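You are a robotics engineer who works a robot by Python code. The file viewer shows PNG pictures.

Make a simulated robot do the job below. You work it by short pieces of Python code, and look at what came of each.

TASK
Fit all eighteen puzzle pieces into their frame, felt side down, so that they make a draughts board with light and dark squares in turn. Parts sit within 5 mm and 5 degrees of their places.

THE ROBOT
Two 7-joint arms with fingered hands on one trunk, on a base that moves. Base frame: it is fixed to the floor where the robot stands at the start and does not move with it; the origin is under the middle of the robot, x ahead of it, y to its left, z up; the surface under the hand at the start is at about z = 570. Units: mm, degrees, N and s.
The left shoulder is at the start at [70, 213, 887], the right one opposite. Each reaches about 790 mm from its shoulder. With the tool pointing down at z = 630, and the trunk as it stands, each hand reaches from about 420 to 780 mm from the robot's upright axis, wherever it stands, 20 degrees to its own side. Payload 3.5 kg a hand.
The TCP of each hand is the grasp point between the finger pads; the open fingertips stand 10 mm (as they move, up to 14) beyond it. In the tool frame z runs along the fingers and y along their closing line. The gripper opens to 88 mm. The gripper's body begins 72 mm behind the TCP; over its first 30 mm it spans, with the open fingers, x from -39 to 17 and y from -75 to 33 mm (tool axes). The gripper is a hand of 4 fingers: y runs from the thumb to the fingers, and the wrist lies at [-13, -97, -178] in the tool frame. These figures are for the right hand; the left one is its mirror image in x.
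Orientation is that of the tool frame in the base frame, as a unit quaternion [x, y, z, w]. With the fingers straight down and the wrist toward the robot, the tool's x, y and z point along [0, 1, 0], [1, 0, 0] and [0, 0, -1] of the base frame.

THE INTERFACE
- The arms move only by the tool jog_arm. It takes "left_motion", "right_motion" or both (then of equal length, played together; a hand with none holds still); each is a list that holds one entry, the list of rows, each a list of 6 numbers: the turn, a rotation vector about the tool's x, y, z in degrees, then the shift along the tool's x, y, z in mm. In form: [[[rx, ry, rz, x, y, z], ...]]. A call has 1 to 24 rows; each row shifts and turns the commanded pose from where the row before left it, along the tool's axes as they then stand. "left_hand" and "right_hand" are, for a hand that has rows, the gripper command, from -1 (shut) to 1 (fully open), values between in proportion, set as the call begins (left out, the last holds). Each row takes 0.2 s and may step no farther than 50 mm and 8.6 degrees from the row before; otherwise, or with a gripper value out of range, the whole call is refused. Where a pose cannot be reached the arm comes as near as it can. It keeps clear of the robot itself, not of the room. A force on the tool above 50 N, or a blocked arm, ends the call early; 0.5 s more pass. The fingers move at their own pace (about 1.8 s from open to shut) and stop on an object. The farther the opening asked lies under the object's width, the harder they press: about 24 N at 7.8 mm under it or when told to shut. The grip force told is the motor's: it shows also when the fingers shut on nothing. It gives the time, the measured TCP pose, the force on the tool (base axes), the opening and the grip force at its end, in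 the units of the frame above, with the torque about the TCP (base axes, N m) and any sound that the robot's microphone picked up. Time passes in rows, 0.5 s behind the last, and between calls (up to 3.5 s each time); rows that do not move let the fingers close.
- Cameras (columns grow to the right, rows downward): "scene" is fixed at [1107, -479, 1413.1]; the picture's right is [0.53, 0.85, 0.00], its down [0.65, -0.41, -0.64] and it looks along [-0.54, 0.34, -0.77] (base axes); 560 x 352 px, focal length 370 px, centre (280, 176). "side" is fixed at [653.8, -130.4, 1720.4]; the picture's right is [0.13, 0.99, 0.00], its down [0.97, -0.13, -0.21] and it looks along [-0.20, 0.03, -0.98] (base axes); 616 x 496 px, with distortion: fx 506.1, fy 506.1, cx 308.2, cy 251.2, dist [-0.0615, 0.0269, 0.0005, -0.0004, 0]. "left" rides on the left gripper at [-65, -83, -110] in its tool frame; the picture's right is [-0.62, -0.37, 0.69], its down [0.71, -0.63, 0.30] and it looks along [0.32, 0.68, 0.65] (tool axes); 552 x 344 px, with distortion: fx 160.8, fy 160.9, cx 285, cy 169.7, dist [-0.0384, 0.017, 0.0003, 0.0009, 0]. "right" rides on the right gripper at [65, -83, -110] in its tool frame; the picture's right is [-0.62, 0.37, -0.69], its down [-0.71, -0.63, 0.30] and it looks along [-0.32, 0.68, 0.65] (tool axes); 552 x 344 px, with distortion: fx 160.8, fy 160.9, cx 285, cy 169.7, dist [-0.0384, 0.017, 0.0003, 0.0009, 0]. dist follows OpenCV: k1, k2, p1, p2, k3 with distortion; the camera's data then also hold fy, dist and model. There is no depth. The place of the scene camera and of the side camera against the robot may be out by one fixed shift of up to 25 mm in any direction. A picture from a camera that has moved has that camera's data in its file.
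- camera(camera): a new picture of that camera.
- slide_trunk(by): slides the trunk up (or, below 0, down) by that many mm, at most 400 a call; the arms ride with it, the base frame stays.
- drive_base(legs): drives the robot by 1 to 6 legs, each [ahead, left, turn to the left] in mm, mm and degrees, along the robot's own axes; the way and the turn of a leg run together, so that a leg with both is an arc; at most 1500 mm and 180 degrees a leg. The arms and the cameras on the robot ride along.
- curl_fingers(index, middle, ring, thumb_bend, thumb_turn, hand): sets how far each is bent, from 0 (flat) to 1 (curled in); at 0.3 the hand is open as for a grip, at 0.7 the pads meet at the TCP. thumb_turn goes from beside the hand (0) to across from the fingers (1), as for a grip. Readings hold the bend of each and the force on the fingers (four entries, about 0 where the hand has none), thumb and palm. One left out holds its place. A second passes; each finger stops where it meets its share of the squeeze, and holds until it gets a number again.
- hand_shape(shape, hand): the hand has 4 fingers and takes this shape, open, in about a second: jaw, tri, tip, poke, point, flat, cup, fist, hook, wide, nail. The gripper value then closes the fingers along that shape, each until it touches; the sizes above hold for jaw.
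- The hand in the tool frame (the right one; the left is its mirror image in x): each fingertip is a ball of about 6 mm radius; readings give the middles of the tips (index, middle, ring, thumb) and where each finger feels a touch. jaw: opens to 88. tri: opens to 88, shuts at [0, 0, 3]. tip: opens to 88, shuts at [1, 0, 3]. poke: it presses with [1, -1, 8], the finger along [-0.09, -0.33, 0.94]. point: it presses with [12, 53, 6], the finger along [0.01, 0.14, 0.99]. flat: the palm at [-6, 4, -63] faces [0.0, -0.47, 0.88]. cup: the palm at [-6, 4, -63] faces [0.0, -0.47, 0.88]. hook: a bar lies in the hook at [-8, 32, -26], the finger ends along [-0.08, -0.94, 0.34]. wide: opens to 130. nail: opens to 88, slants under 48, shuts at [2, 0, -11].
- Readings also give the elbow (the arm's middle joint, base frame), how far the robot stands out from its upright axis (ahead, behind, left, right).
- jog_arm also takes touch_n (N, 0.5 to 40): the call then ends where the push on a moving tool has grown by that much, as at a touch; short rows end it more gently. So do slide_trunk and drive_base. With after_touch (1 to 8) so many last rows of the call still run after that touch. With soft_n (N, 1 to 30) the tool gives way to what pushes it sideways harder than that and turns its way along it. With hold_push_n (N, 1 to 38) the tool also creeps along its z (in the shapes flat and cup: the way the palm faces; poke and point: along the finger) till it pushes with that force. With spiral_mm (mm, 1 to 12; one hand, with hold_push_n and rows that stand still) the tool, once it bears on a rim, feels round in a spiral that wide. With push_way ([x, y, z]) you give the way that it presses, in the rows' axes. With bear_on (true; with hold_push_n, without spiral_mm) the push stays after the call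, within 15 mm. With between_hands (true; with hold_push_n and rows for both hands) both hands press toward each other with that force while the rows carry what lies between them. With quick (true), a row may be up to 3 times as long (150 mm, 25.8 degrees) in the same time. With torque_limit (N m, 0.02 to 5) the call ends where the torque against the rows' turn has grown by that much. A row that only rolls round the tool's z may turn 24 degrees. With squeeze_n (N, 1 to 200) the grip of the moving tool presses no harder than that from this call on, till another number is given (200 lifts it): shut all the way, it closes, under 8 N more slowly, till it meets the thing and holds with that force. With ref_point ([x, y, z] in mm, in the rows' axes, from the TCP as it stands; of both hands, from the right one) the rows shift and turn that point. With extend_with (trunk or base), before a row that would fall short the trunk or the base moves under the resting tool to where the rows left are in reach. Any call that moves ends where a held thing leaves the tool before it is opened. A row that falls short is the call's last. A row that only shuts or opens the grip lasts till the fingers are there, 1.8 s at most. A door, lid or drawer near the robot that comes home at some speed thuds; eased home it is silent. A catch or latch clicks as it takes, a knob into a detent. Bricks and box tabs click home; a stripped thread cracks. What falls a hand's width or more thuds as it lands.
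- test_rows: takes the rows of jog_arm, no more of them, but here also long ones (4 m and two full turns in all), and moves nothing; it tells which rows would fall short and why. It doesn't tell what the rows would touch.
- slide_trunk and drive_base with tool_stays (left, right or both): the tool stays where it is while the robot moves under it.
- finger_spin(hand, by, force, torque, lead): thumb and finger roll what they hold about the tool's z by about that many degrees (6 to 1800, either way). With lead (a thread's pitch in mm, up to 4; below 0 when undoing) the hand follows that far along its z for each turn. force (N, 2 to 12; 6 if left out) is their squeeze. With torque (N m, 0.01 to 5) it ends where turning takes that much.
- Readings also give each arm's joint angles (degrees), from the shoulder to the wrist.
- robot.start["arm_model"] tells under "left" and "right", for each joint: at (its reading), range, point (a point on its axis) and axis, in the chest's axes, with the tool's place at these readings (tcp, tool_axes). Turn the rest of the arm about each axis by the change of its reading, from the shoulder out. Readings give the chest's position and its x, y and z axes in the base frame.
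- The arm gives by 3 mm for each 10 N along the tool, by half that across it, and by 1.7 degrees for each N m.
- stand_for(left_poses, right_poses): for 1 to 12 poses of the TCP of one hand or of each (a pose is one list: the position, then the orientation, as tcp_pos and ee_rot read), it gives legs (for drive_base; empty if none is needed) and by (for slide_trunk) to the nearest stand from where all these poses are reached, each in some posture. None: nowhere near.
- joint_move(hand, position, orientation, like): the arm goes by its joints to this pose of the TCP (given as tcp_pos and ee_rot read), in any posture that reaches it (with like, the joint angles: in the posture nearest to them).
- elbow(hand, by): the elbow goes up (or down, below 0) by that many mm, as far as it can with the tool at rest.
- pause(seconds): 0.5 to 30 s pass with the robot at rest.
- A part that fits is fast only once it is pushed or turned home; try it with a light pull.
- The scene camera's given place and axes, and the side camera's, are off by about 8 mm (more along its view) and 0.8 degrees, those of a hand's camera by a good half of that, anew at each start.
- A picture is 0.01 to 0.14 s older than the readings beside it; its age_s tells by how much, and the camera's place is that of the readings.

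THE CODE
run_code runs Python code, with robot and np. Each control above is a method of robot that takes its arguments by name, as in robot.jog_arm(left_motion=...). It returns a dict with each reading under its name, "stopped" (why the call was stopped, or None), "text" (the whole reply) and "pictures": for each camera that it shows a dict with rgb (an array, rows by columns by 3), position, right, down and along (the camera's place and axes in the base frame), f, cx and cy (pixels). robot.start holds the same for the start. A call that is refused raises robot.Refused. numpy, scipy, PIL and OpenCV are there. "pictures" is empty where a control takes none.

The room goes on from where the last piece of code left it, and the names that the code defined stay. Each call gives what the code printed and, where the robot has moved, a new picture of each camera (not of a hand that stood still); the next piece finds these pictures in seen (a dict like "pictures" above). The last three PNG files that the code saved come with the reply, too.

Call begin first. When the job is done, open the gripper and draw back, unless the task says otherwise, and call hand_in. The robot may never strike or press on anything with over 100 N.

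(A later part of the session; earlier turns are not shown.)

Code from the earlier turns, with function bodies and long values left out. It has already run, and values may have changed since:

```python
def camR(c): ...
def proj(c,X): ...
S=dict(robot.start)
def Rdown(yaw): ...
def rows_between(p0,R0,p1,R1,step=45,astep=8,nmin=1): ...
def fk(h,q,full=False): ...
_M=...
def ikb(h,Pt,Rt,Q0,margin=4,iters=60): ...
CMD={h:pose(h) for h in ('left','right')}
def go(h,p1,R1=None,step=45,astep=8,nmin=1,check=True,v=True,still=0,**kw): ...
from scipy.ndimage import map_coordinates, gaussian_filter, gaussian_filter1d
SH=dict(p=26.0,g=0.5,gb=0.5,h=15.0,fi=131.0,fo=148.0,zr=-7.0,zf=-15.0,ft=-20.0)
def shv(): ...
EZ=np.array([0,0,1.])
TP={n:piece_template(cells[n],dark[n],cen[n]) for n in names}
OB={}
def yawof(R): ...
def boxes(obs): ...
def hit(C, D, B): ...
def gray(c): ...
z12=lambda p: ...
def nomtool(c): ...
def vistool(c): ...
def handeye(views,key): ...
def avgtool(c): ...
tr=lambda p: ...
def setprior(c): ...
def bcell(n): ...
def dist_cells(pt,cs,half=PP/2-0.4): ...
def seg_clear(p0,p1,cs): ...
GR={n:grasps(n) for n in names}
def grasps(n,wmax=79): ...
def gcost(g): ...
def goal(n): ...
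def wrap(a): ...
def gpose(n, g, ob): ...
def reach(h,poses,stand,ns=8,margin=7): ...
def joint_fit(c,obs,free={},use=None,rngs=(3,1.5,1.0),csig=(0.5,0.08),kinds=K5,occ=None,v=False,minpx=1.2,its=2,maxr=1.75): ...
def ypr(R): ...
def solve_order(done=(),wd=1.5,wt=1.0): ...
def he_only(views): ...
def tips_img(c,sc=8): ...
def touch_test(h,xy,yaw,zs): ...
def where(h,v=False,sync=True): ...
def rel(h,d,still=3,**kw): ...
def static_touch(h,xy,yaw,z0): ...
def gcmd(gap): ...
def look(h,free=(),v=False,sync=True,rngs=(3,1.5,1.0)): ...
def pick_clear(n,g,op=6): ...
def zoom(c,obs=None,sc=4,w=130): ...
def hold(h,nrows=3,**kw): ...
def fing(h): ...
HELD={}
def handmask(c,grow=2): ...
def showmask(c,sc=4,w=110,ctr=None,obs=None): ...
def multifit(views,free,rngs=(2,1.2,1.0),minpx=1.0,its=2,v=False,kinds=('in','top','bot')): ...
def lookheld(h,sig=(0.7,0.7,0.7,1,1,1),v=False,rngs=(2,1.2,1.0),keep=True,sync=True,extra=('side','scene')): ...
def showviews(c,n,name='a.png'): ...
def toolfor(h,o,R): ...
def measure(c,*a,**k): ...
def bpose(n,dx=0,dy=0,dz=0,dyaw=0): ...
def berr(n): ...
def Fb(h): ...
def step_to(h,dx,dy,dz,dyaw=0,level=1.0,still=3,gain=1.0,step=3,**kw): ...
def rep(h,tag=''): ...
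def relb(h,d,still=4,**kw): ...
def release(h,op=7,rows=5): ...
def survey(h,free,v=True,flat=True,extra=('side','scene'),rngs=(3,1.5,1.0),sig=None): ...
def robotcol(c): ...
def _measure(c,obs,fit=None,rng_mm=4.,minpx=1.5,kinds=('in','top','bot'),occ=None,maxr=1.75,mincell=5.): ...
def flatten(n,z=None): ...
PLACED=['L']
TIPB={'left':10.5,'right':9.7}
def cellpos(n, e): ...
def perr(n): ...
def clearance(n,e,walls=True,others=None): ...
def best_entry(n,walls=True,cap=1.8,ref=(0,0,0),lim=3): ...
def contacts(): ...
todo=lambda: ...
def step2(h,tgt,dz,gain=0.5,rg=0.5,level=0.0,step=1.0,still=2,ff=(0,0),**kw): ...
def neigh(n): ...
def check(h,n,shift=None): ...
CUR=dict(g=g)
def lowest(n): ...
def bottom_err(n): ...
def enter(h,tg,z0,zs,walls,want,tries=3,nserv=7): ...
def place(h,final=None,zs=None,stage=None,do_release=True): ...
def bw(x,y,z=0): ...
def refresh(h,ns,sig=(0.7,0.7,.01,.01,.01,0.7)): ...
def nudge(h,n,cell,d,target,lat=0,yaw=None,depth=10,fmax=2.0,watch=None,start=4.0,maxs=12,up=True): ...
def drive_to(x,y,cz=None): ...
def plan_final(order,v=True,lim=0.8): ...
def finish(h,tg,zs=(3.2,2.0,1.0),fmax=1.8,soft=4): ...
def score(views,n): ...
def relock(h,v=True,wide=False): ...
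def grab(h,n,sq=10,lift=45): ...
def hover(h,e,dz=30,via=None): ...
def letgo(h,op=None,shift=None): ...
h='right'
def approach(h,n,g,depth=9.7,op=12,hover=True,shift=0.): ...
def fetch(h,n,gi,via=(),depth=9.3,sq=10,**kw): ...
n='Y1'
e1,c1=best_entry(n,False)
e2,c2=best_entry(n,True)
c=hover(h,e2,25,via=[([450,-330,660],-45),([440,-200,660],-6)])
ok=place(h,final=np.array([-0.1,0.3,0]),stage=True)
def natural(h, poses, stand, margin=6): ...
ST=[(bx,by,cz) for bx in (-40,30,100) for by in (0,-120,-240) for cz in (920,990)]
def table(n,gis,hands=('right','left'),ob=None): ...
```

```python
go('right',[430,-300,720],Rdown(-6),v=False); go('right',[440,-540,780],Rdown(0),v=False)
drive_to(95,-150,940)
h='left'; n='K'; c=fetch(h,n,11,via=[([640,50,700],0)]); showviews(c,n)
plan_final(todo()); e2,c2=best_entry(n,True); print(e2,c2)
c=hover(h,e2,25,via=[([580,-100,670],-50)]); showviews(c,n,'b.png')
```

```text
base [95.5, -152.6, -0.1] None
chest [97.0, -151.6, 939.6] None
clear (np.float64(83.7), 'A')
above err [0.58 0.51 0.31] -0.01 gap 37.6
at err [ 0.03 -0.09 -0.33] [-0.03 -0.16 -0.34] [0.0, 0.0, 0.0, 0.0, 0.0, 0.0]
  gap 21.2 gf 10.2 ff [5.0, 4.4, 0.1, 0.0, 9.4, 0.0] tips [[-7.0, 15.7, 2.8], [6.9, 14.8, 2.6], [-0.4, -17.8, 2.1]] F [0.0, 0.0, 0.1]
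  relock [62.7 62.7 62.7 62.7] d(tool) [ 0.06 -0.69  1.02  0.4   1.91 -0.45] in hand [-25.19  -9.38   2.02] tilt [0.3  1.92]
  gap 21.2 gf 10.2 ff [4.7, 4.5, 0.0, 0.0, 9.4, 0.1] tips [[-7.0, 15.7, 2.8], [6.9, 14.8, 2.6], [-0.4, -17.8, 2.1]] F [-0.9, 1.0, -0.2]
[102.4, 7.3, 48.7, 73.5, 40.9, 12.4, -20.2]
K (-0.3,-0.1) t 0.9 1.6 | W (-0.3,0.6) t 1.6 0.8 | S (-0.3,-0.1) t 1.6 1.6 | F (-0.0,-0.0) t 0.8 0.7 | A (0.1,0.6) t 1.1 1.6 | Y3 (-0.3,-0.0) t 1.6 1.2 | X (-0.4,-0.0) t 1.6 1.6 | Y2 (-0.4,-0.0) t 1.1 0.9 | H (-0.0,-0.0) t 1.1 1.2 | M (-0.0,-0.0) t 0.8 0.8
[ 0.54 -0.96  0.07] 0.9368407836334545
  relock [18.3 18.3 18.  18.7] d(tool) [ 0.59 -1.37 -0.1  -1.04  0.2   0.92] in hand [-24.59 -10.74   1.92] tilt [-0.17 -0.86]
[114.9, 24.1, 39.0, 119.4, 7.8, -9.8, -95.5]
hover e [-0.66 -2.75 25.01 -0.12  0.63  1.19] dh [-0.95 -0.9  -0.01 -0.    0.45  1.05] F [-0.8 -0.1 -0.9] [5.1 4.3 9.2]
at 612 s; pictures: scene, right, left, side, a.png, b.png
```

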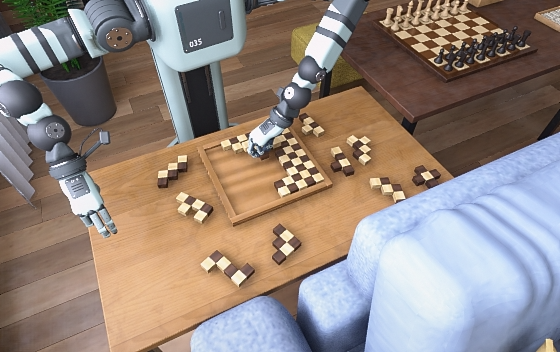

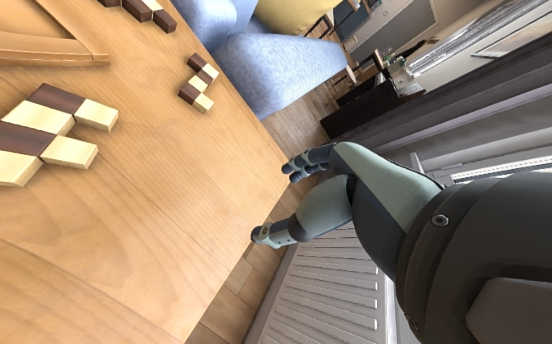

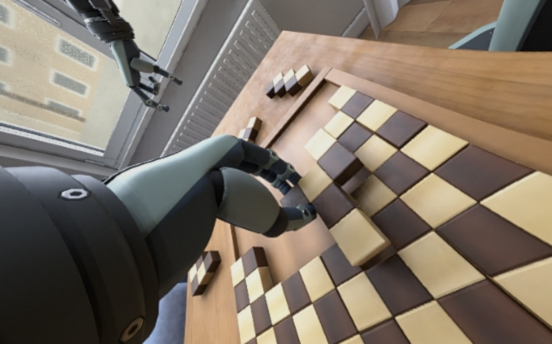

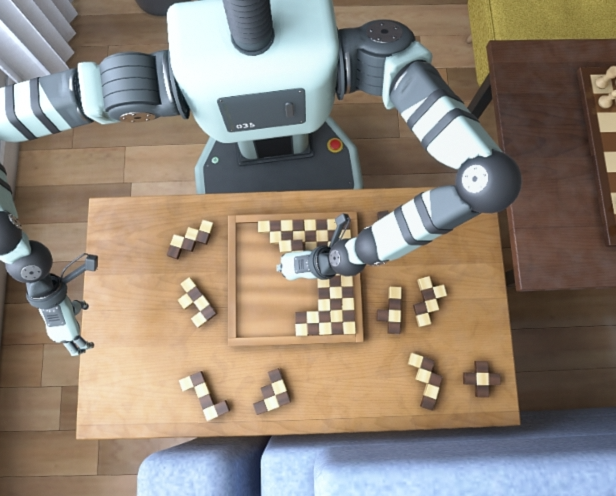

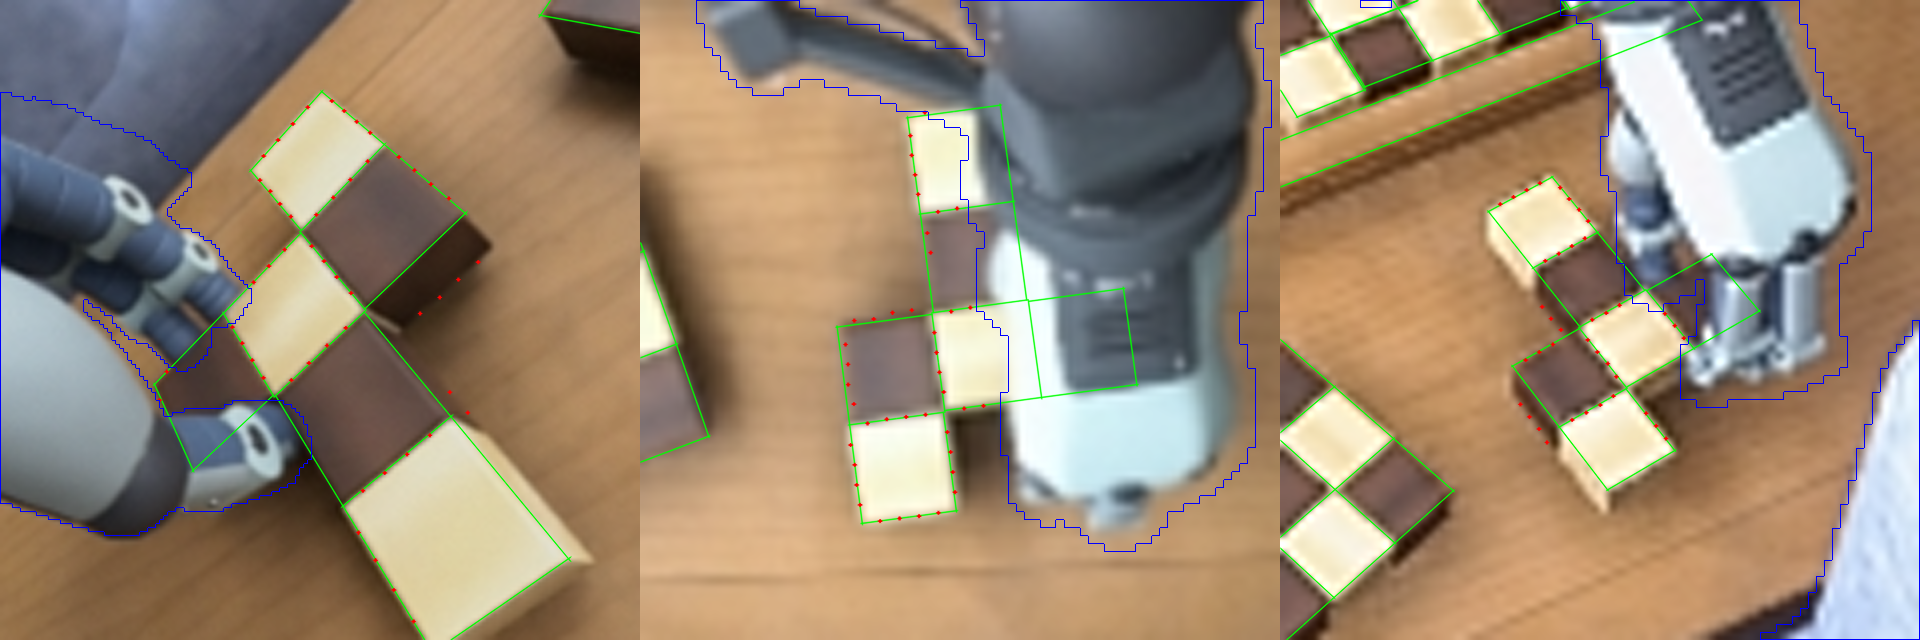

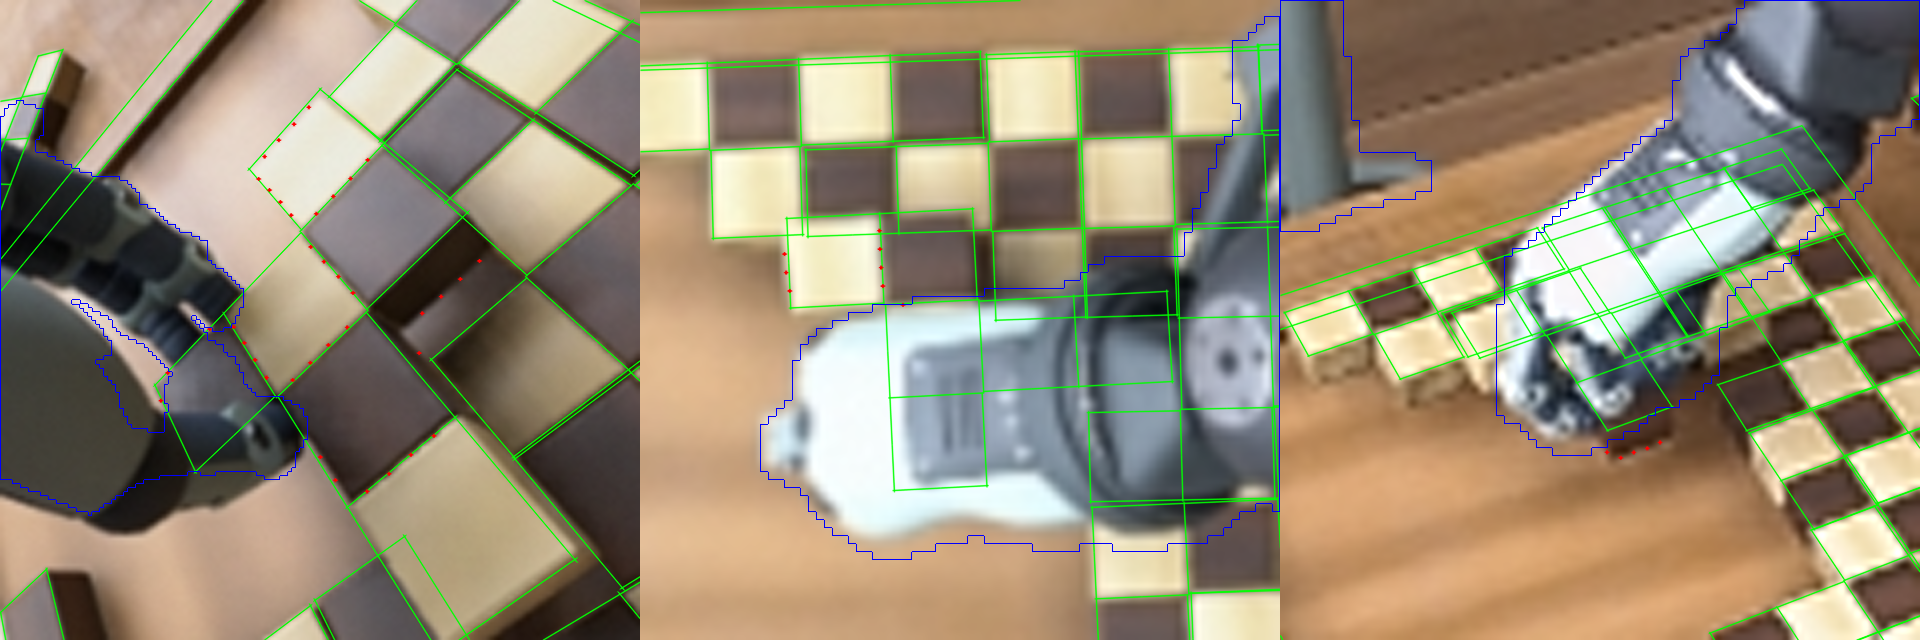

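```python
def boxdark(obs):
    return np.concatenate([TP[n]['dark'] for n in obs])
def _measure(c,obs,fit=None,rng_mm=4.,minpx=1.5,kinds=('in','top','bot'),occ=None,maxr=1.75,mincell=5.):
    g=gray(c); H,W=g.shape; sv=shv(); C=c['position']; Rc=camR(c)
    A=[];N=[];T=[];POL=[];KI=[];ON=[]
    for n in (fit or obs):
        a,nv,tv,pol,kind=TP[n]['_s']; k=np.isin(kind,kinds); R_=obs[n]['R']
        A.append(a[k]);N.append(nv[k]@R_.T);T.append(tv[k]@R_.T);POL.append(pol[k]);KI.append(kind[k]);ON+= [n]*k.sum()
    A,N,T,POL,KI=map(np.concatenate,(A,N,T,POL,KI)); ON=np.array(ON)
    O=np.array([obs[n]['o'] for n in ON]); Ro=np.array([obs[n]['R'] for n in ON])
    X=O+np.einsum('nij,nj->ni',Ro,A@sv)
    Y=(X-C)@Rc.T
    ok=(Y[:,2]>15)&(np.hypot(Y[:,0],Y[:,1])<maxr*Y[:,2])
    uv=proj(c,X); ok&=(uv[:,0]>5)&(uv[:,0]<W-6)&(uv[:,1]>5)&(uv[:,1]<H-6)
    tt=proj(c,X+T)-uv; tl=np.linalg.norm(tt,axis=1); tt/=tl[:,None]+1e-9
    nn=np.c_[-tt[:,1],tt[:,0]]; sc=((proj(c,X+N)-uv)*nn).sum(1); nn*=np.sign(sc)[:,None]; sc=np.abs(sc)
    ok&=(sc*SH['p']>mincell)&(tl*SH['p']>mincell)
    sidew=((proj(c,X-EZ*SH['h'])-uv)*nn).sum(1)
    ok&=~((KI=='top')&(sidew>0.7)); ok&=~((KI=='bot')&(sidew<1.5))
    idx=np.where(ok)[0]
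    if len(idx)==0: return None
    idx=idx[c['_m'][uv[idx,1].round().astype(int),uv[idx,0].round().astype(int)]==0]
    if len(idx)==0: return None
    B=boxes(occ or obs); iscell=B[2][:,:2].max(1)<20; Bc=tuple(b[iscell] for b in B); bd=boxdark(occ or obs)
    Xt=X[idx]+EZ*0.3+N[idx]*np.where(KI[idx]=='bot',0.8,0)[:,None]
    dd=np.linalg.norm(Xt-C,axis=1); th,_=hit(C,(Xt-C)/dd[:,None],B); idx=idx[th>dd-1.0]
    if len(idx)==0: return None
    vis=np.ones(len(idx),bool); isf=np.char.startswith(KI[idx],'f')
    def bg(Xo):
        d2=np.linalg.norm(Xo-C,axis=1); D2=(Xo-C)/d2[:,None]; tc,ic=hit(C,D2,Bc); ta,_=hit(C,D2,B)
        return np.isfinite(tc)&(tc<=ta+1e-6),bd[ic],ta-d2
    off_=N[idx]*(2.5/sc[idx])[:,None]
    cellbg,dk,far=bg(X[idx]+off_); cb2,dk2,far2=bg(X[idx]+off_*0.3+N[idx]*0.9)
    opp=cellbg&cb2&(dk==dk2)&np.where(POL[idx]<0,dk&(far>-1),~dk&(far>4)&(far2>4))&~isf
    vis&=(KI[idx]=='in')|~cellbg|opp
    vis&=(KI[idx]!='bot')|np.isinf(far)|(far>4)
    if isf.any(): vis&=~(isf&bg(X[idx]-off_)[0])
    idx=idx[vis]
    if len(idx)==0: return None
    rp=np.clip(rng_mm*sc[idx],minpx,14); rp=np.minimum(rp,np.maximum(sc[idx]*SH['p']*0.45,minpx))
    st=0.25; M=int(np.ceil((rp.max()+3)/st)); s=np.arange(-M,M+1)*st
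    tw=np.linspace(-1,1,5)[None,:]*(tl[idx]*SH['p']*0.08)[:,None]
    Pp=uv[idx,None,None,:]+s[None,:,None,None]*nn[idx,None,None,:]+tw[:,None,:,None]*tt[idx,None,None,:]
    if '_sp' not in c:
        from scipy.ndimage import spline_filter
        c['_sp']=spline_filter(g,3)
    prof=map_coordinates(c['_sp'],[Pp[...,1],Pp[...,0]],order=3,mode='nearest',prefilter=False).mean(2)
    dp=gaussian_filter1d(prof,0.6/st,axis=1,order=1)/st
    pol=POL[idx][:,None]; dp=np.where(pol==0,np.abs(dp),dp*pol)
    dm=np.where(np.abs(s)[None]<=rp[:,None],dp,-9); j=dm.argmax(1); ar=np.arange(len(idx))
    a,b,c_=dp[ar,j-1],dp[ar,j],dp[ar,j+1]
    good=(b>=a)&(b>=c_)&(b>np.where(KI[idx]=='in',0.03,0.025))
    off=s[j]+st*0.5*(a-c_)/np.minimum(a-2*b+c_,-1e-9)
    idx=idx[good];off=off[good];b=b[good]
    if len(idx)==0: return None
    w=np.where(KI[idx]=='in',1.,0.6)*np.clip(b/np.where(KI[idx]=='in',0.07,0.12),0.3,1)/np.sqrt(1+(sc[idx]*0.8)**2)*0.87
    return dict(A=A[idx],on=ON[idx],uv=uv[idx]+off[:,None]*nn[idx],nn=nn[idx],pol=POL[idx],kind=KI[idx],w=w,sc=sc[idx],st=b)
c=relock(h); print(berr(n)); c=rep(h); print(c['sd']); showviews(c,n,'b.png')
ok=place(h,final=np.array([0.0,0.0,0])); print(ok); showviews(CUR['c'],n)
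```

```text
relock [20.8 20.8 12.1 20.8] d(tool) [-0.19  0.17  0.37  0.01  0.67 -0.89] in hand [-25.66  -9.59   2.34] tilt [-0.04 -0.07]
[-0.85 -2.92 24.68 -0.07 -0.05  2.07]
 e [-0.85 -2.92 24.68 -0.07 -0.03  2.08] dh [-0.    0.    0.01 -0.    0.02  0.  ] F [-0.8 -0.1 -0.9] [5.1 4.3 9.2]
[0.1  0.12 0.2  0.36 0.36 0.21]
final [0. 0. 0.] entry [ 0.54 -0.96  0.07] 0.94 with walls [ 0.54 -0.96  0.07] 0.94 stage False drop []
 e [ 0.47 -0.71 21.06  0.45 -0.18 -1.12] dh [ 0.68  0.55  0.07  0.37 -0.27 -1.4 ] F [-0.2  0.2 -0.7] [4.6 4.8 9.3]
 servo e [ 0.65 -0.13 19.11  0.37  0.01 -0.8 ] dh [ 0.06  0.09  0.07 -0.06  0.2  -0.22] F [ 0.1  0.7 -2.1] [4.6 4.7 9.3]
 servo e [ 0.53 -0.74 19.16  0.33  0.03  0.13] dh [ 0.1  -0.03 -0.01 -0.18 -0.07  0.04] F [0.2 0.3 0. ] [4.5 4.7 9.4]
  clearance now 0.86
 down16.8 e [ 0.44 -0.36 16.4   0.21  0.09  0.49] dh [-0.27 -0.28 -0.08 -0.07  0.12  0.43] F [ 0.  -0.4 -0.8] [4.9 4.6 9.4]
 down14.8 e [ 0.97 -1.19 15.08  0.33  0.2   0.51] dh [-0.05 -0.05 -0.04  0.12  0.07  0.01] F [-0.6 -0.2 -0.8] [4.9 4.5 9.4]
 down e [ 0.5  -1.49 11.22  0.39  0.25  0.58] dh [0.05 0.04 0.01 0.05 0.06 0.07] F [ 0.3  0.7 -1.2] [4.9 4.5 9.4]
 down e [ 0.09 -0.65  5.41  0.54  0.23  0.19] dh [-0.   -0.04 -0.01  0.13 -0.07  0.06] F [0.2 0.4 0. ] [5.  4.5 9.4]
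3.2 e [ 0.13 -1.2   2.79  0.66  0.2   0.28] dh [ 0.02 -0.01  0.    0.1  -0.06  0.12] F [ 0.1 -0.5 -1.1] [4.9 4.5 9.4]
2.0 e [ 0.14 -1.09  2.85  0.86  0.23  0.34] dh [-0.04  0.02 -0.03  0.22  0.02  0.03] F [-0.1 -0.5 -0.9] [4.9 4.5 9.4]
soft e [ 0.25 -0.92  2.28  1.28 -0.75  0.33] dh [ 0.13  0.18 -0.56  0.33 -1.02 -0.02] F [ 0.5 -0.2 -0.7] [2.1 1.9 3.9]
1.0 e [ 0.1   1.07  1.28  0.81 -0.35  0.03] dh [ 0.23 -0.02  0.3  -0.44  0.45 -0.28] F [0.4 0.4 0.3] [2.2 1.8 4. ]
fine e [ 0.11 -0.39  0.96  0.56 -0.05 -0.41] dh [ 0.04  0.16  0.18 -0.19  0.3  -0.43] F [-0.4  0.3  0.1] [2.2 1.7 3.8]
fine e [ 0.11 -0.34  1.11  0.47 -0.   -0.38] dh [-0.04  0.07 -0.03 -0.1   0.08  0.03] F [ 0.4 -0.5 -0.1] [2.1 1.7 3.9]
fine e [ 0.31  0.18  0.65  0.27  0.37 -0.08] dh [-0.07 -0.23  0.14 -0.17  0.37  0.29] F [ 0.1  0.4 -0.9] [2.1 1.6 3.8]
  gap 33.8 gf 0.0 ff [0.1, 0.0, 0.0, 0.0, 0.0, 0.0] tips [[-6.6, 23.2, 3.7], [7.2, 22.8, 3.0], [1.9, -24.2, 2.8]] F [0.3, 0.1, 0.6]
  6dof K [ 0.6   0.29  0.31 -0.2   0.19 -0.19]
   Q [ 1.04  0.4  -0.49] R [ 0.44  1.01 -0.13] T [ 0.2  0.9 -0.1] K [ 0.54  0.24 -0.26]
True
at 631 s; pictures: scene, left, side, b.png, a.png
```

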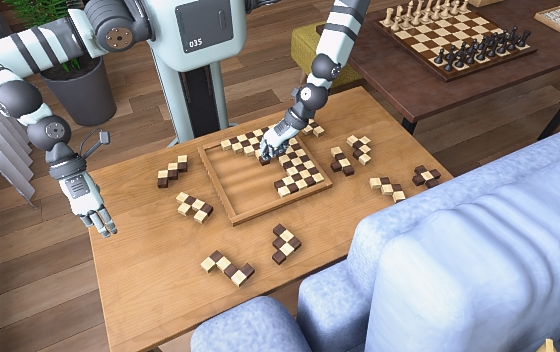

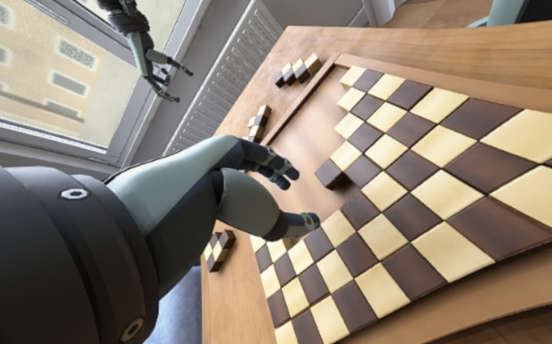

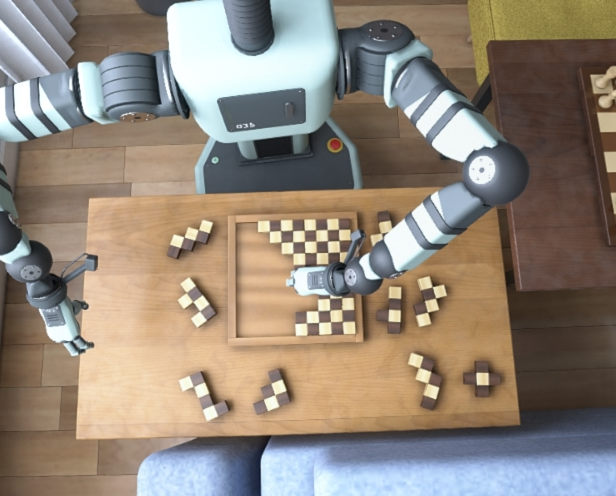

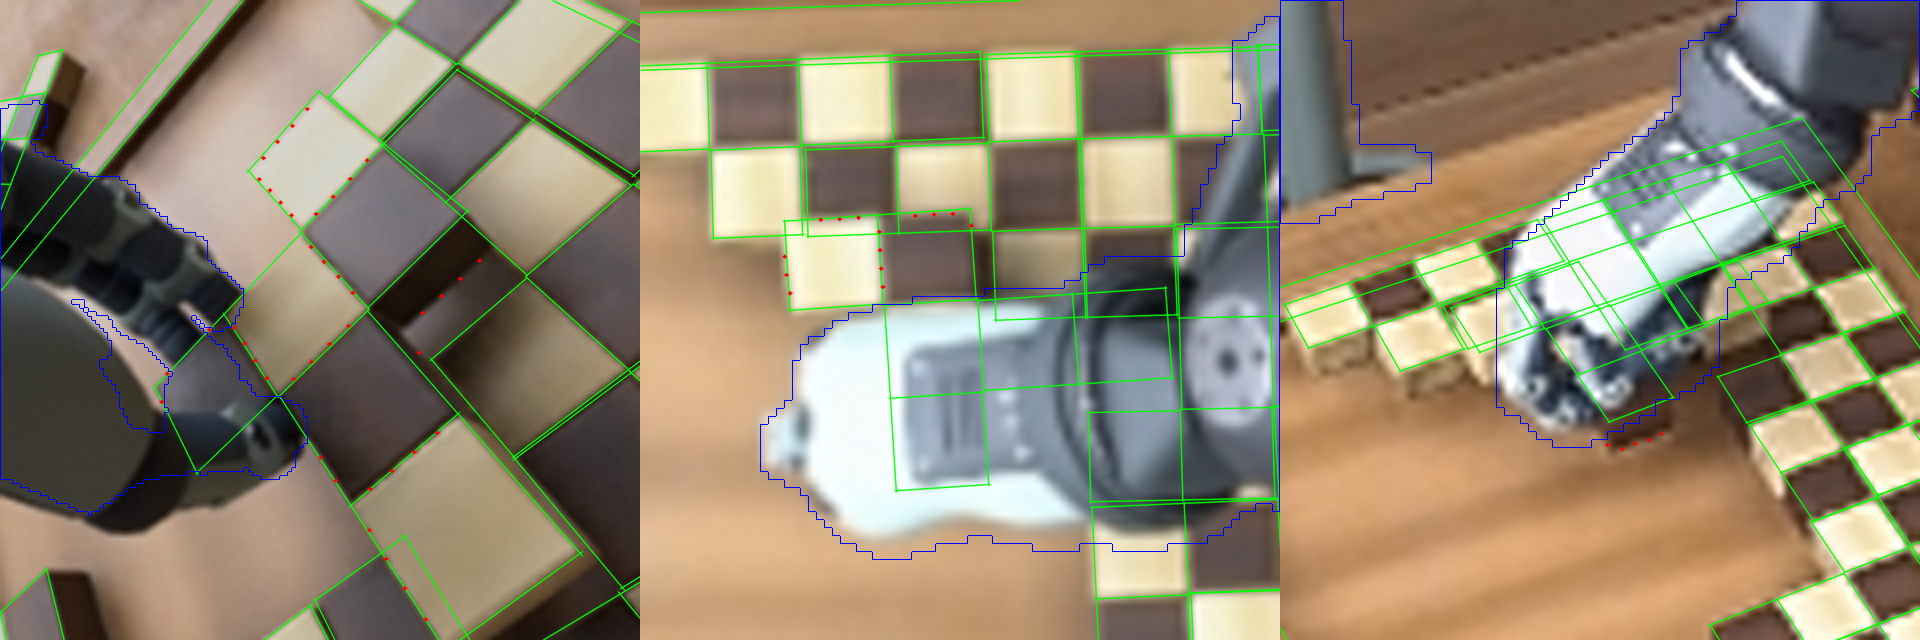

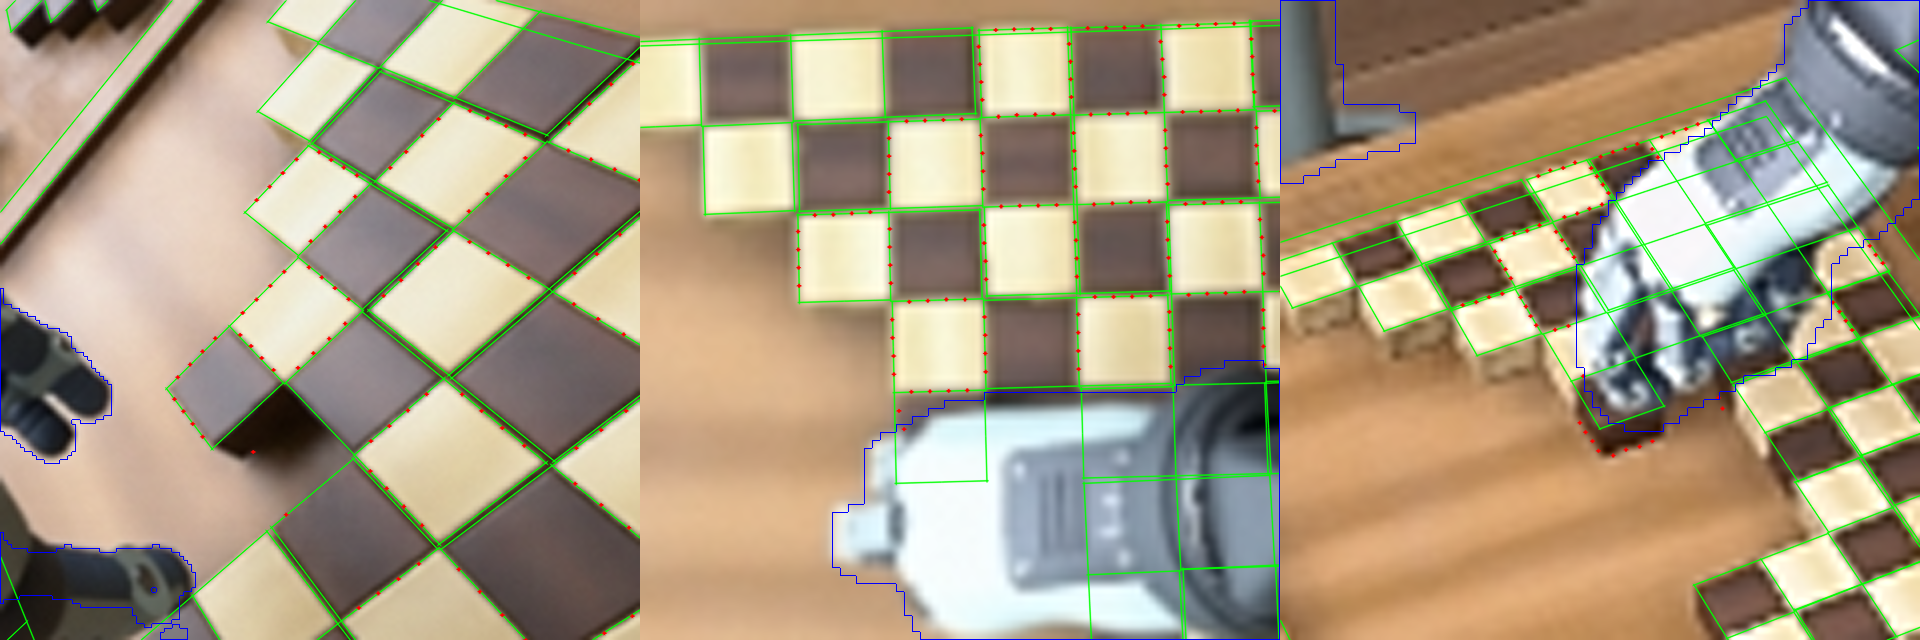

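```python
go('left',[520,50,700],Rdown(-50),v=False); go('left',[560,220,720],Rdown(0),v=False)
drive_to(30,-140,985)
h='right'; n='W'; c=fetch(h,n,1,via=[([400,-450,680],35)]); showviews(c,n)
plan_final(todo()); print(best_entry(n,False)); e2,c2=best_entry(n,True); print(e2,c2)
```

```text
base [35.7, -141.0, -0.1] None
chest [34.1, -139.4, 985.2] None
clear (np.float64(83.8), 'F')
above err [ 1.36  0.63 -1.11] 0.07 gap 66.2
at err [ 0.12 -0.57  0.09] [0.07 0.05 0.11] [0.0, 0.0, 0.1, 0.0, 0.0, 0.1]
  gap 45.4 gf 10.3 ff [5.1, 4.5, 0.0, 0.0, 9.7, 0.0] tips [[6.9, 25.4, 2.6], [-7.4, 27.8, 3.5], [1.1, -33.2, 3.4]] F [0.2, -0.6, 0.2]
  relock [42.5 42.5 42.3 22.5] d(tool) [-0.66 -3.58  0.57 -0.04  1.73 -0.57] in hand [-13.3  -16.13   1.02] tilt [1.6  0.84]
  gap 45.4 gf 9.9 ff [5.3, 4.5, 0.1, 0.0, 9.6, 0.0] tips [[8.6, 26.1, 3.0], [-7.4, 27.8, 3.5], [-0.8, -33.2, 3.3]] F [0.6, 0.2, 0.2]
[120.5, 67.3, 13.5, 132.5, 9.0, 6.3, -115.6]
W (-0.0,0.6) t 1.6 0.8 | S (0.3,0.2) t 1.6 1.6 | F (-0.0,-0.0) t 0.7 0.6 | A (0.1,0.6) t 0.8 1.6 | Y3 (-0.0,-0.0) t 1.6 1.2 | X (-0.0,-0.0) t 1.6 1.6 | Y2 (-0.0,-0.0) t 0.9 0.9 | H (-0.0,-0.0) t 0.9 1.2 | M (-0.0,-0.0) t 0.7 0.9
(array([ 1.32, -1.09, -0.  ]), np.float64(1.8001242174634036))
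[ 1.39 -0.12  0.  ] 0.8352671514290761
at 651 s; pictures: scene, right, left, side, a.png
```

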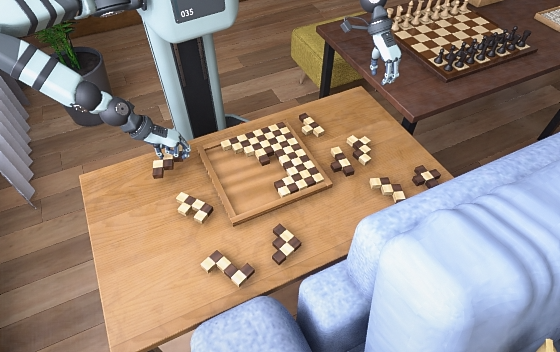

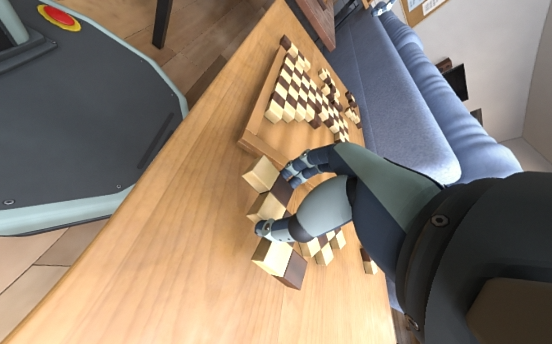

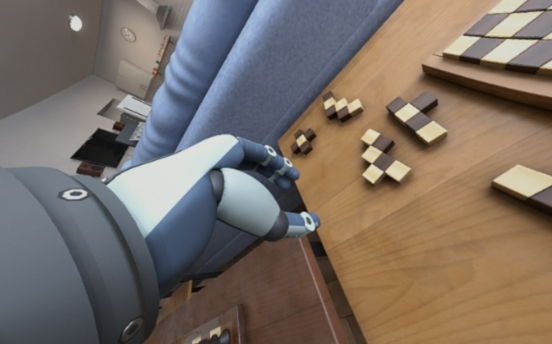

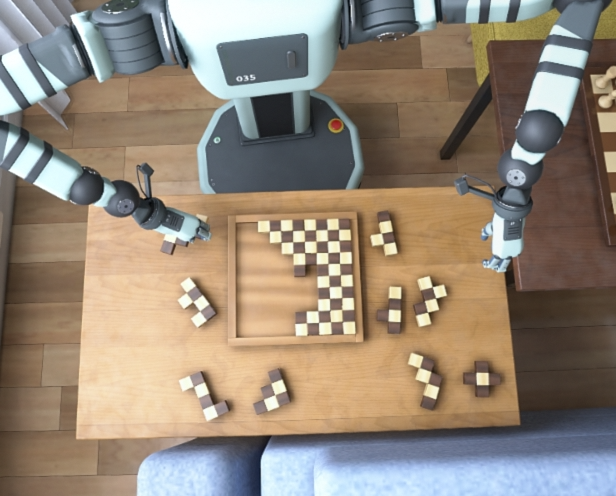

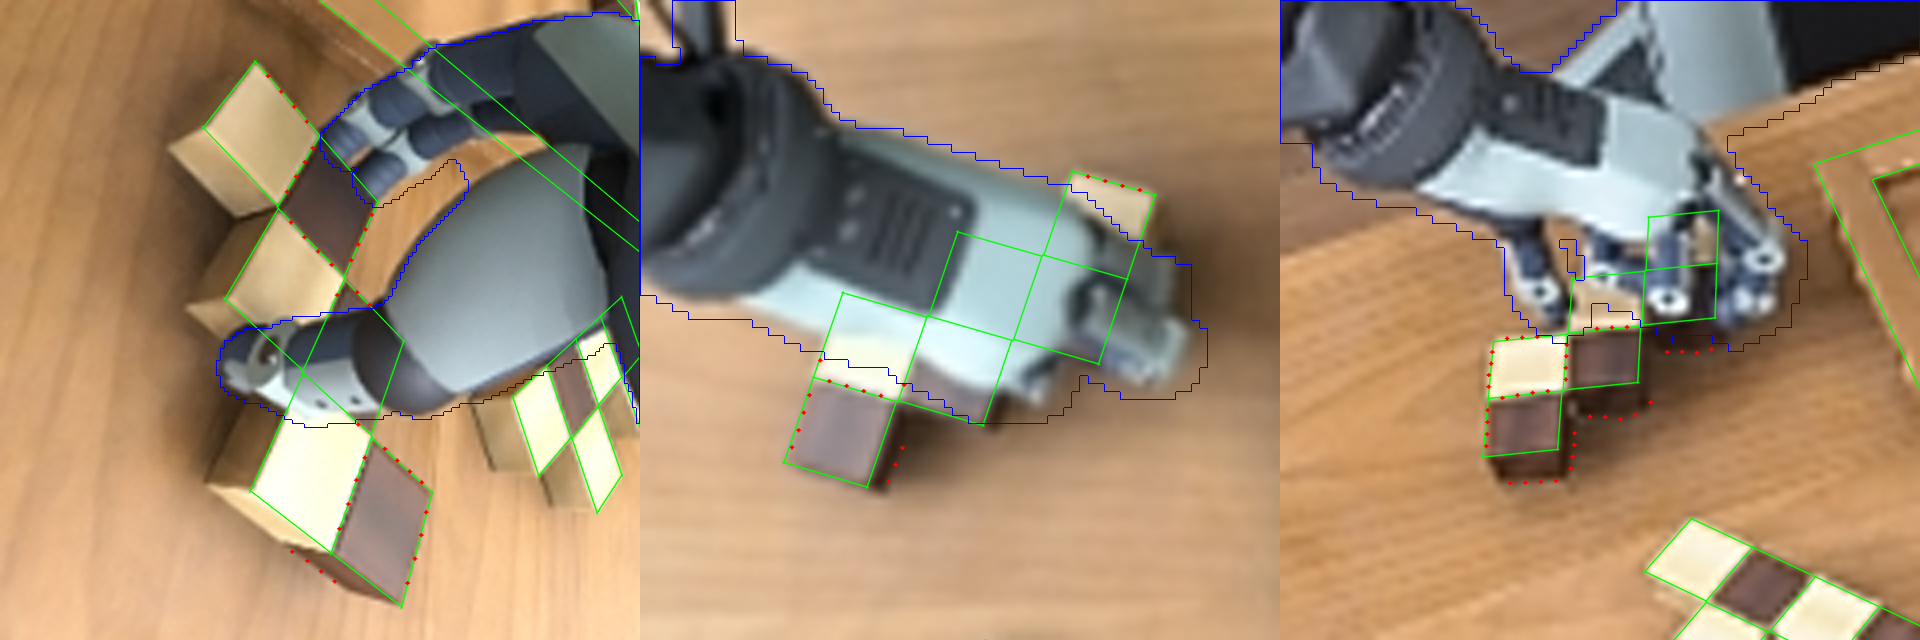

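```python
def test_path(h,wps):
    p,R=CMD[h]; rows=[]
    for p1,R1 in wps:
        rows+=rows_between(p,R,np.array(p1,float),R1,70,14); p,R=np.array(p1,float),R1
    return robot.test_rows(**{h+'_motion':[rows[:24]]})['text'].split('\n')[0][:330],len(rows)
e1,_=best_entry(n,False)
pt,Rt_=toolfor(h,*bpose(n,0,0,0,0)); print(pt,S['right_elbow'])
print(test_path(h,[([390,-300,660],Rdown(120)),(pt+[0,0,45],Rt_),(pt,Rt_)]))
```

```text
[ 352.24 -221.38  600.03] [218.0, -622.3, 1025.2]
('every row is in reach', 9)
at 651 s; pictures: scene, side
```

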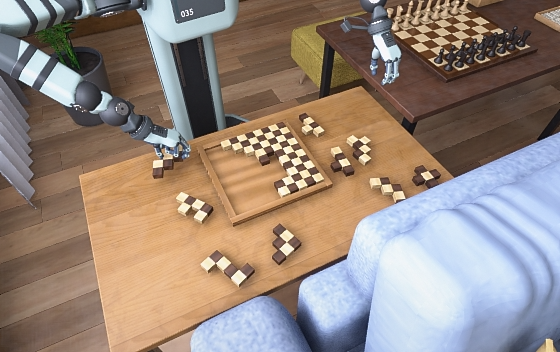

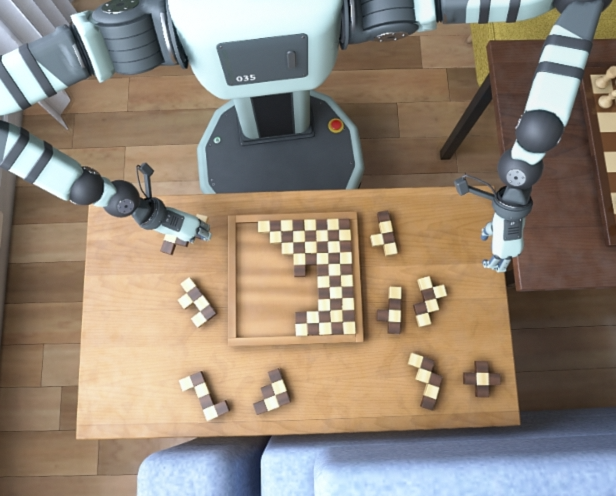

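```python
c=hover(h,e1,25,via=[([390,-300,660],120)]); c=relock(h); print(berr(n)); showviews(c,n)
```

```text
relock [38.6 38.6 38.5 39. ] d(tool) [ 0.13 -0.06 -0.45  0.3  -0.54  0.31] in hand [-13.17 -16.19   0.57] tilt [-0.38  0.21]
[113.6, 1.9, 29.0, 105.0, 15.8, -46.0, -163.0]
hover e [ 3.36 -0.23 24.28 -0.28 -0.06  0.14] dh [ 0.05  0.03 -0.   -0.21  0.06  0.12] F [-0.2  0.1 -0.1] [ 5.3  4.8 10.2]
  relock [30.6 30.6 30.8 30.6] d(tool) [ 0.07 -0.15 -0.16 -0.12  0.23 -0.2 ] in hand [-13.13 -16.39   0.41] tilt [ 0.1 -0.5]
[ 3.51 -0.31 24.44 -0.5   0.06  0.35]
at 656 s; pictures: scene, right, side, a.png
```

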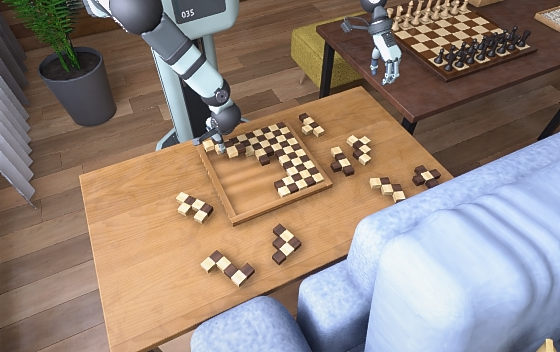

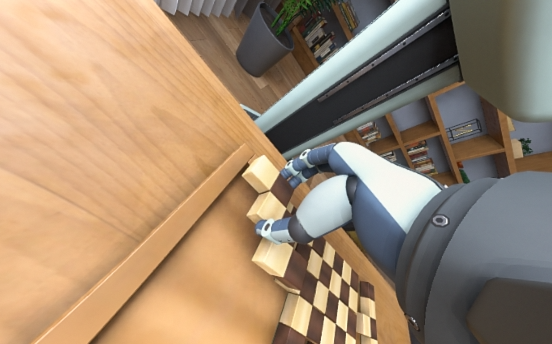

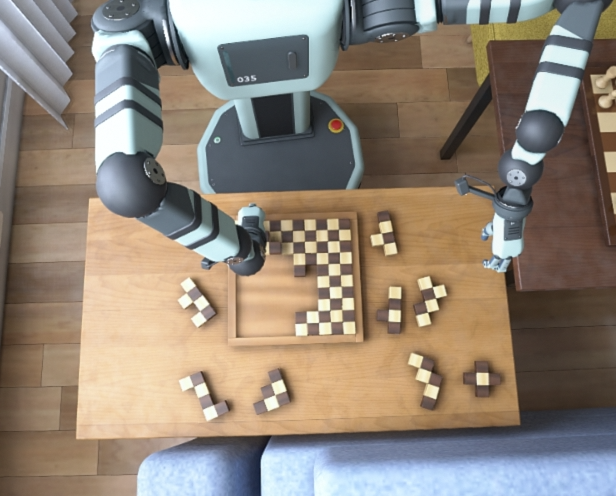

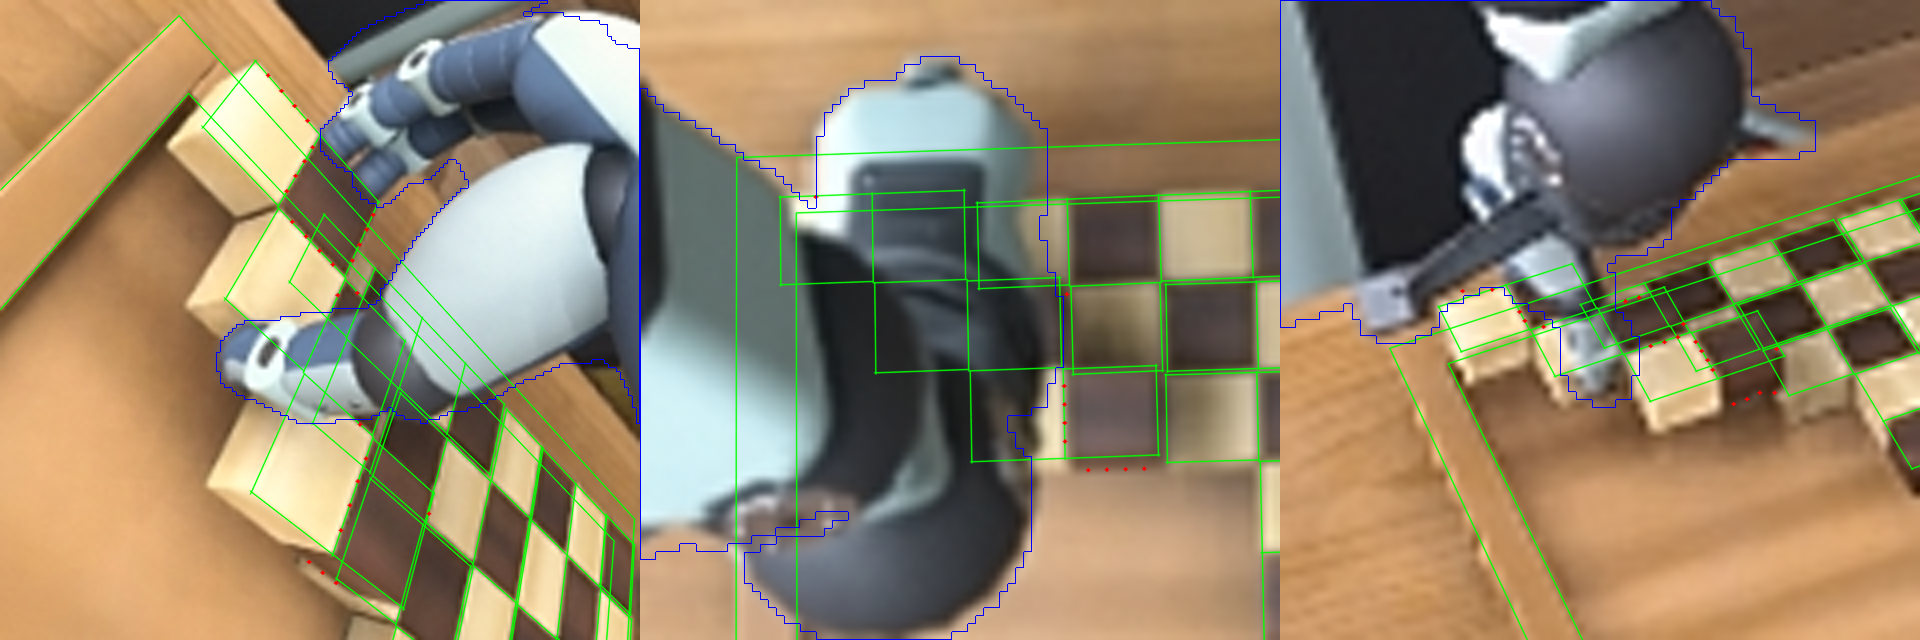

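```python
def place(h,final=None,stage=None,do_release=True,bias=(0,0,0),zs_drop=(12.3,11.0,10.2)):
    n=HELD[h][0]; g=CUR['g']
    if final is None: final=np.r_[plan_final(todo(),v=False)[n],0]
    e2,c2=best_entry(n,True,ref=final); e1,c1=best_entry(n,False,ref=final); e2=e2+bias
    if stage is None: stage=(c2<1.0 and c1>c2+0.3)
    drop=[b for b in g['blk'] if b=='#' or b in PLACED]
    print('final',final,'entry',e1,round(c1,2),'with walls',e2,round(c2,2),'stage',stage,'drop',drop)
    ea,ca=(e1,c1) if stage else (e2,c2)
    step2(h,ea,20.5,gain=1,rg=1,level=1,step=3); relock(h); rep(h)
    if not enter(h,ea,19.3,(16.8,14.8),not stage,ca*0.55): return False
    if drop:
        c=finish(h,np.array(final) if not stage else e2,zs=zs_drop)
    else:
        if stage:
            step2(h,ea,11.8,gain=0.3,rg=0,step=1.5); rep(h)
            if not enter(h,e2,10.4,(8,6),True,None): return False
        else:
            for dz in (10.5,6):
                step2(h,e2,dz,gain=0.4,rg=0.3,step=1.5); rep(h,' down')
                if Fb(h)[2]>2.2: print('LANDED on rim?'); return False
        c=finish(h,np.array(final),zs=(3.2,2.0,1.0))
    if do_release: CUR['c']=letgo(h)
    return True
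ok=place(h,final=np.array([-0.2,0.3,0]),bias=(0,0.35,0)); print(ok); showviews(CUR['c'],n)
```

```text
final [-0.2  0.3  0. ] entry [ 1.32 -1.09  0.  ] 1.8 with walls [1.38 0.23 0.  ] 0.84 stage True drop []
  relock [33.6 33.6 33.6 33.6] d(tool) [ 0.01 -0.    0.01  0.09  0.1   0.01] in hand [-13.12 -16.39   0.42] tilt [-0.06 -0.29]
 e [ 0.67 -1.32 20.58 -0.28 -0.09 -0.13] dh [ 0.   -0.    0.01  0.01  0.   -0.01] F [-0.5  0.4 -1.3] [ 5.3  4.8 10. ]
 servo e [ 1.28 -1.51 19.32 -0.23 -0.06 -0.09] dh [-0.    0.01  0.03  0.06  0.01  0.03] F [-0.4 -0.  -0.2] [ 5.3  4.8 10.2]
  clearance now 1.78
 down16.8 e [ 0.9  -1.39 16.94 -0.18  0.01 -0.05] dh [-0.02  0.05 -0.06 -0.    0.05  0.06] F [-0.1 -0.5 -0.4] [ 5.3  4.8 10.1]
 down14.8 e [ 1.41 -0.93 15.23 -0.24 -0.1  -0.09] dh [ 0.01  0.   -0.   -0.02 -0.04 -0.05] F [-0.  -0.6 -1.4] [ 5.3  4.8 10.1]
 e [ 0.85 -1.36 12.19 -0.31 -0.2  -0.11] dh [-0.05  0.07 -0.06 -0.05 -0.09 -0.03] F [-0.2 -0.6  0.2] [ 5.4  4.7 10.1]
 servo e [ 2.06  0.31  9.84 -0.34 -0.1  -0.02] dh [-0.1   0.13 -0.13 -0.07  0.02  0.1 ] F [ 0.7 -0.4 -0.3] [ 5.3  4.8 10.1]
 servo e [ 1.24 -0.32 10.35 -0.22 -0.19 -0.18] dh [ 0.03 -0.13  0.08  0.1  -0.08 -0.15] F [-0.   0.2 -0.7] [ 5.3  4.9 10.1]
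 servo e [ 1.41 -0.34 10.41 -0.2  -0.24 -0.22] dh [ 0.01 -0.03  0.02  0.03 -0.04 -0.04] F [ 0.5 -0.2 -0.3] [ 5.3  4.8 10.2]
 servo e [ 1.41  0.67 10.06 -0.38 -0.18 -0.01] dh [-0.08  0.19 -0.17 -0.17  0.11  0.18] F [ 0.1  0.7 -1.4] [ 5.2  4.9 10. ]
 servo e [ 1.49  0.58 10.41 -0.33 -0.17  0.03] dh [-0.04  0.07 -0.08  0.05 -0.02  0.02] F [-0.2  0.6 -1.5] [ 5.3  4.8 10.1]
 servo e [ 1.54  0.59 10.39 -0.33 -0.17  0.01] dh [-0.03  0.04 -0.05  0.    0.   -0.  ] F [-0.8 -0.2 -0.8] [ 5.2  4.8 10. ]
 servo e [ 1.5   0.61 10.34 -0.29 -0.18 -0.  ] dh [-0.02  0.01 -0.03  0.04 -0.01 -0.02] F [-0.6  0.  -1.5] [ 5.1  4.8 10.1]
  clearance now 0.19
 down8.0 e [ 0.45 -0.88  7.79 -0.5  -0.26 -0.16] dh [ 0.1  -0.16  0.19 -0.2  -0.12 -0.15] F [-0.7 -0.4 -0.2] [ 5.3  4.8 10. ]
 down6.0 e [ 1.04  0.06  5.62 -0.47 -0.3   0.04] dh [-0.08  0.18 -0.08  0.03 -0.03  0.23] F [ 0.6  0.4 -0.7] [ 5.3  4.8 10.1]
3.2 e [ 0.32  0.23  3.16 -0.32 -0.41 -0.04] dh [ 0.03 -0.15  0.15  0.06 -0.05 -0.08] F [ 0.2  0.4 -0.6] [ 5.3  4.7 10.2]
2.0 e [ 0.43  0.21  3.37 -0.32 -0.4  -0.04] dh [ 0.05 -0.04  0.08  0.    0.02  0.  ] F [-0.1  0.3 -0.9] [ 5.3  4.7 10.1]
soft e [ 0.78  0.12  3.33  0.89 -0.5   0.16] dh [ 0.35 -0.09 -0.05  1.19 -0.22  0.2 ] F [ 0.1  0.  -1.2] [2.7 2.2 4.8]
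1.0 e [-0.27  0.48  1.18  0.28 -0.04  0.07] dh [ 0.08 -0.05 -0.26 -0.58  0.43 -0.03] F [0.5 0.2 1.4] [4.  2.  4.2]
  gap 65.8 gf 0.1 ff [0.0, 0.4, 0.1, 0.0, 0.0, 0.0] tips [[6.8, 38.0, 3.7], [-7.9, 40.5, 2.5], [0.9, -38.4, 2.7]] F [-0.4, 1.0, 0.5]
  6dof W [ 0.47  0.86 -0.16 -0.46 -0.35  0.55]
   Y1 [-0.19 -0.01  0.25] K [ 0.43  0.3  -0.35] W [0.6  0.81 0.48]
True
at 678 s; pictures: scene, right, side, a.png
```

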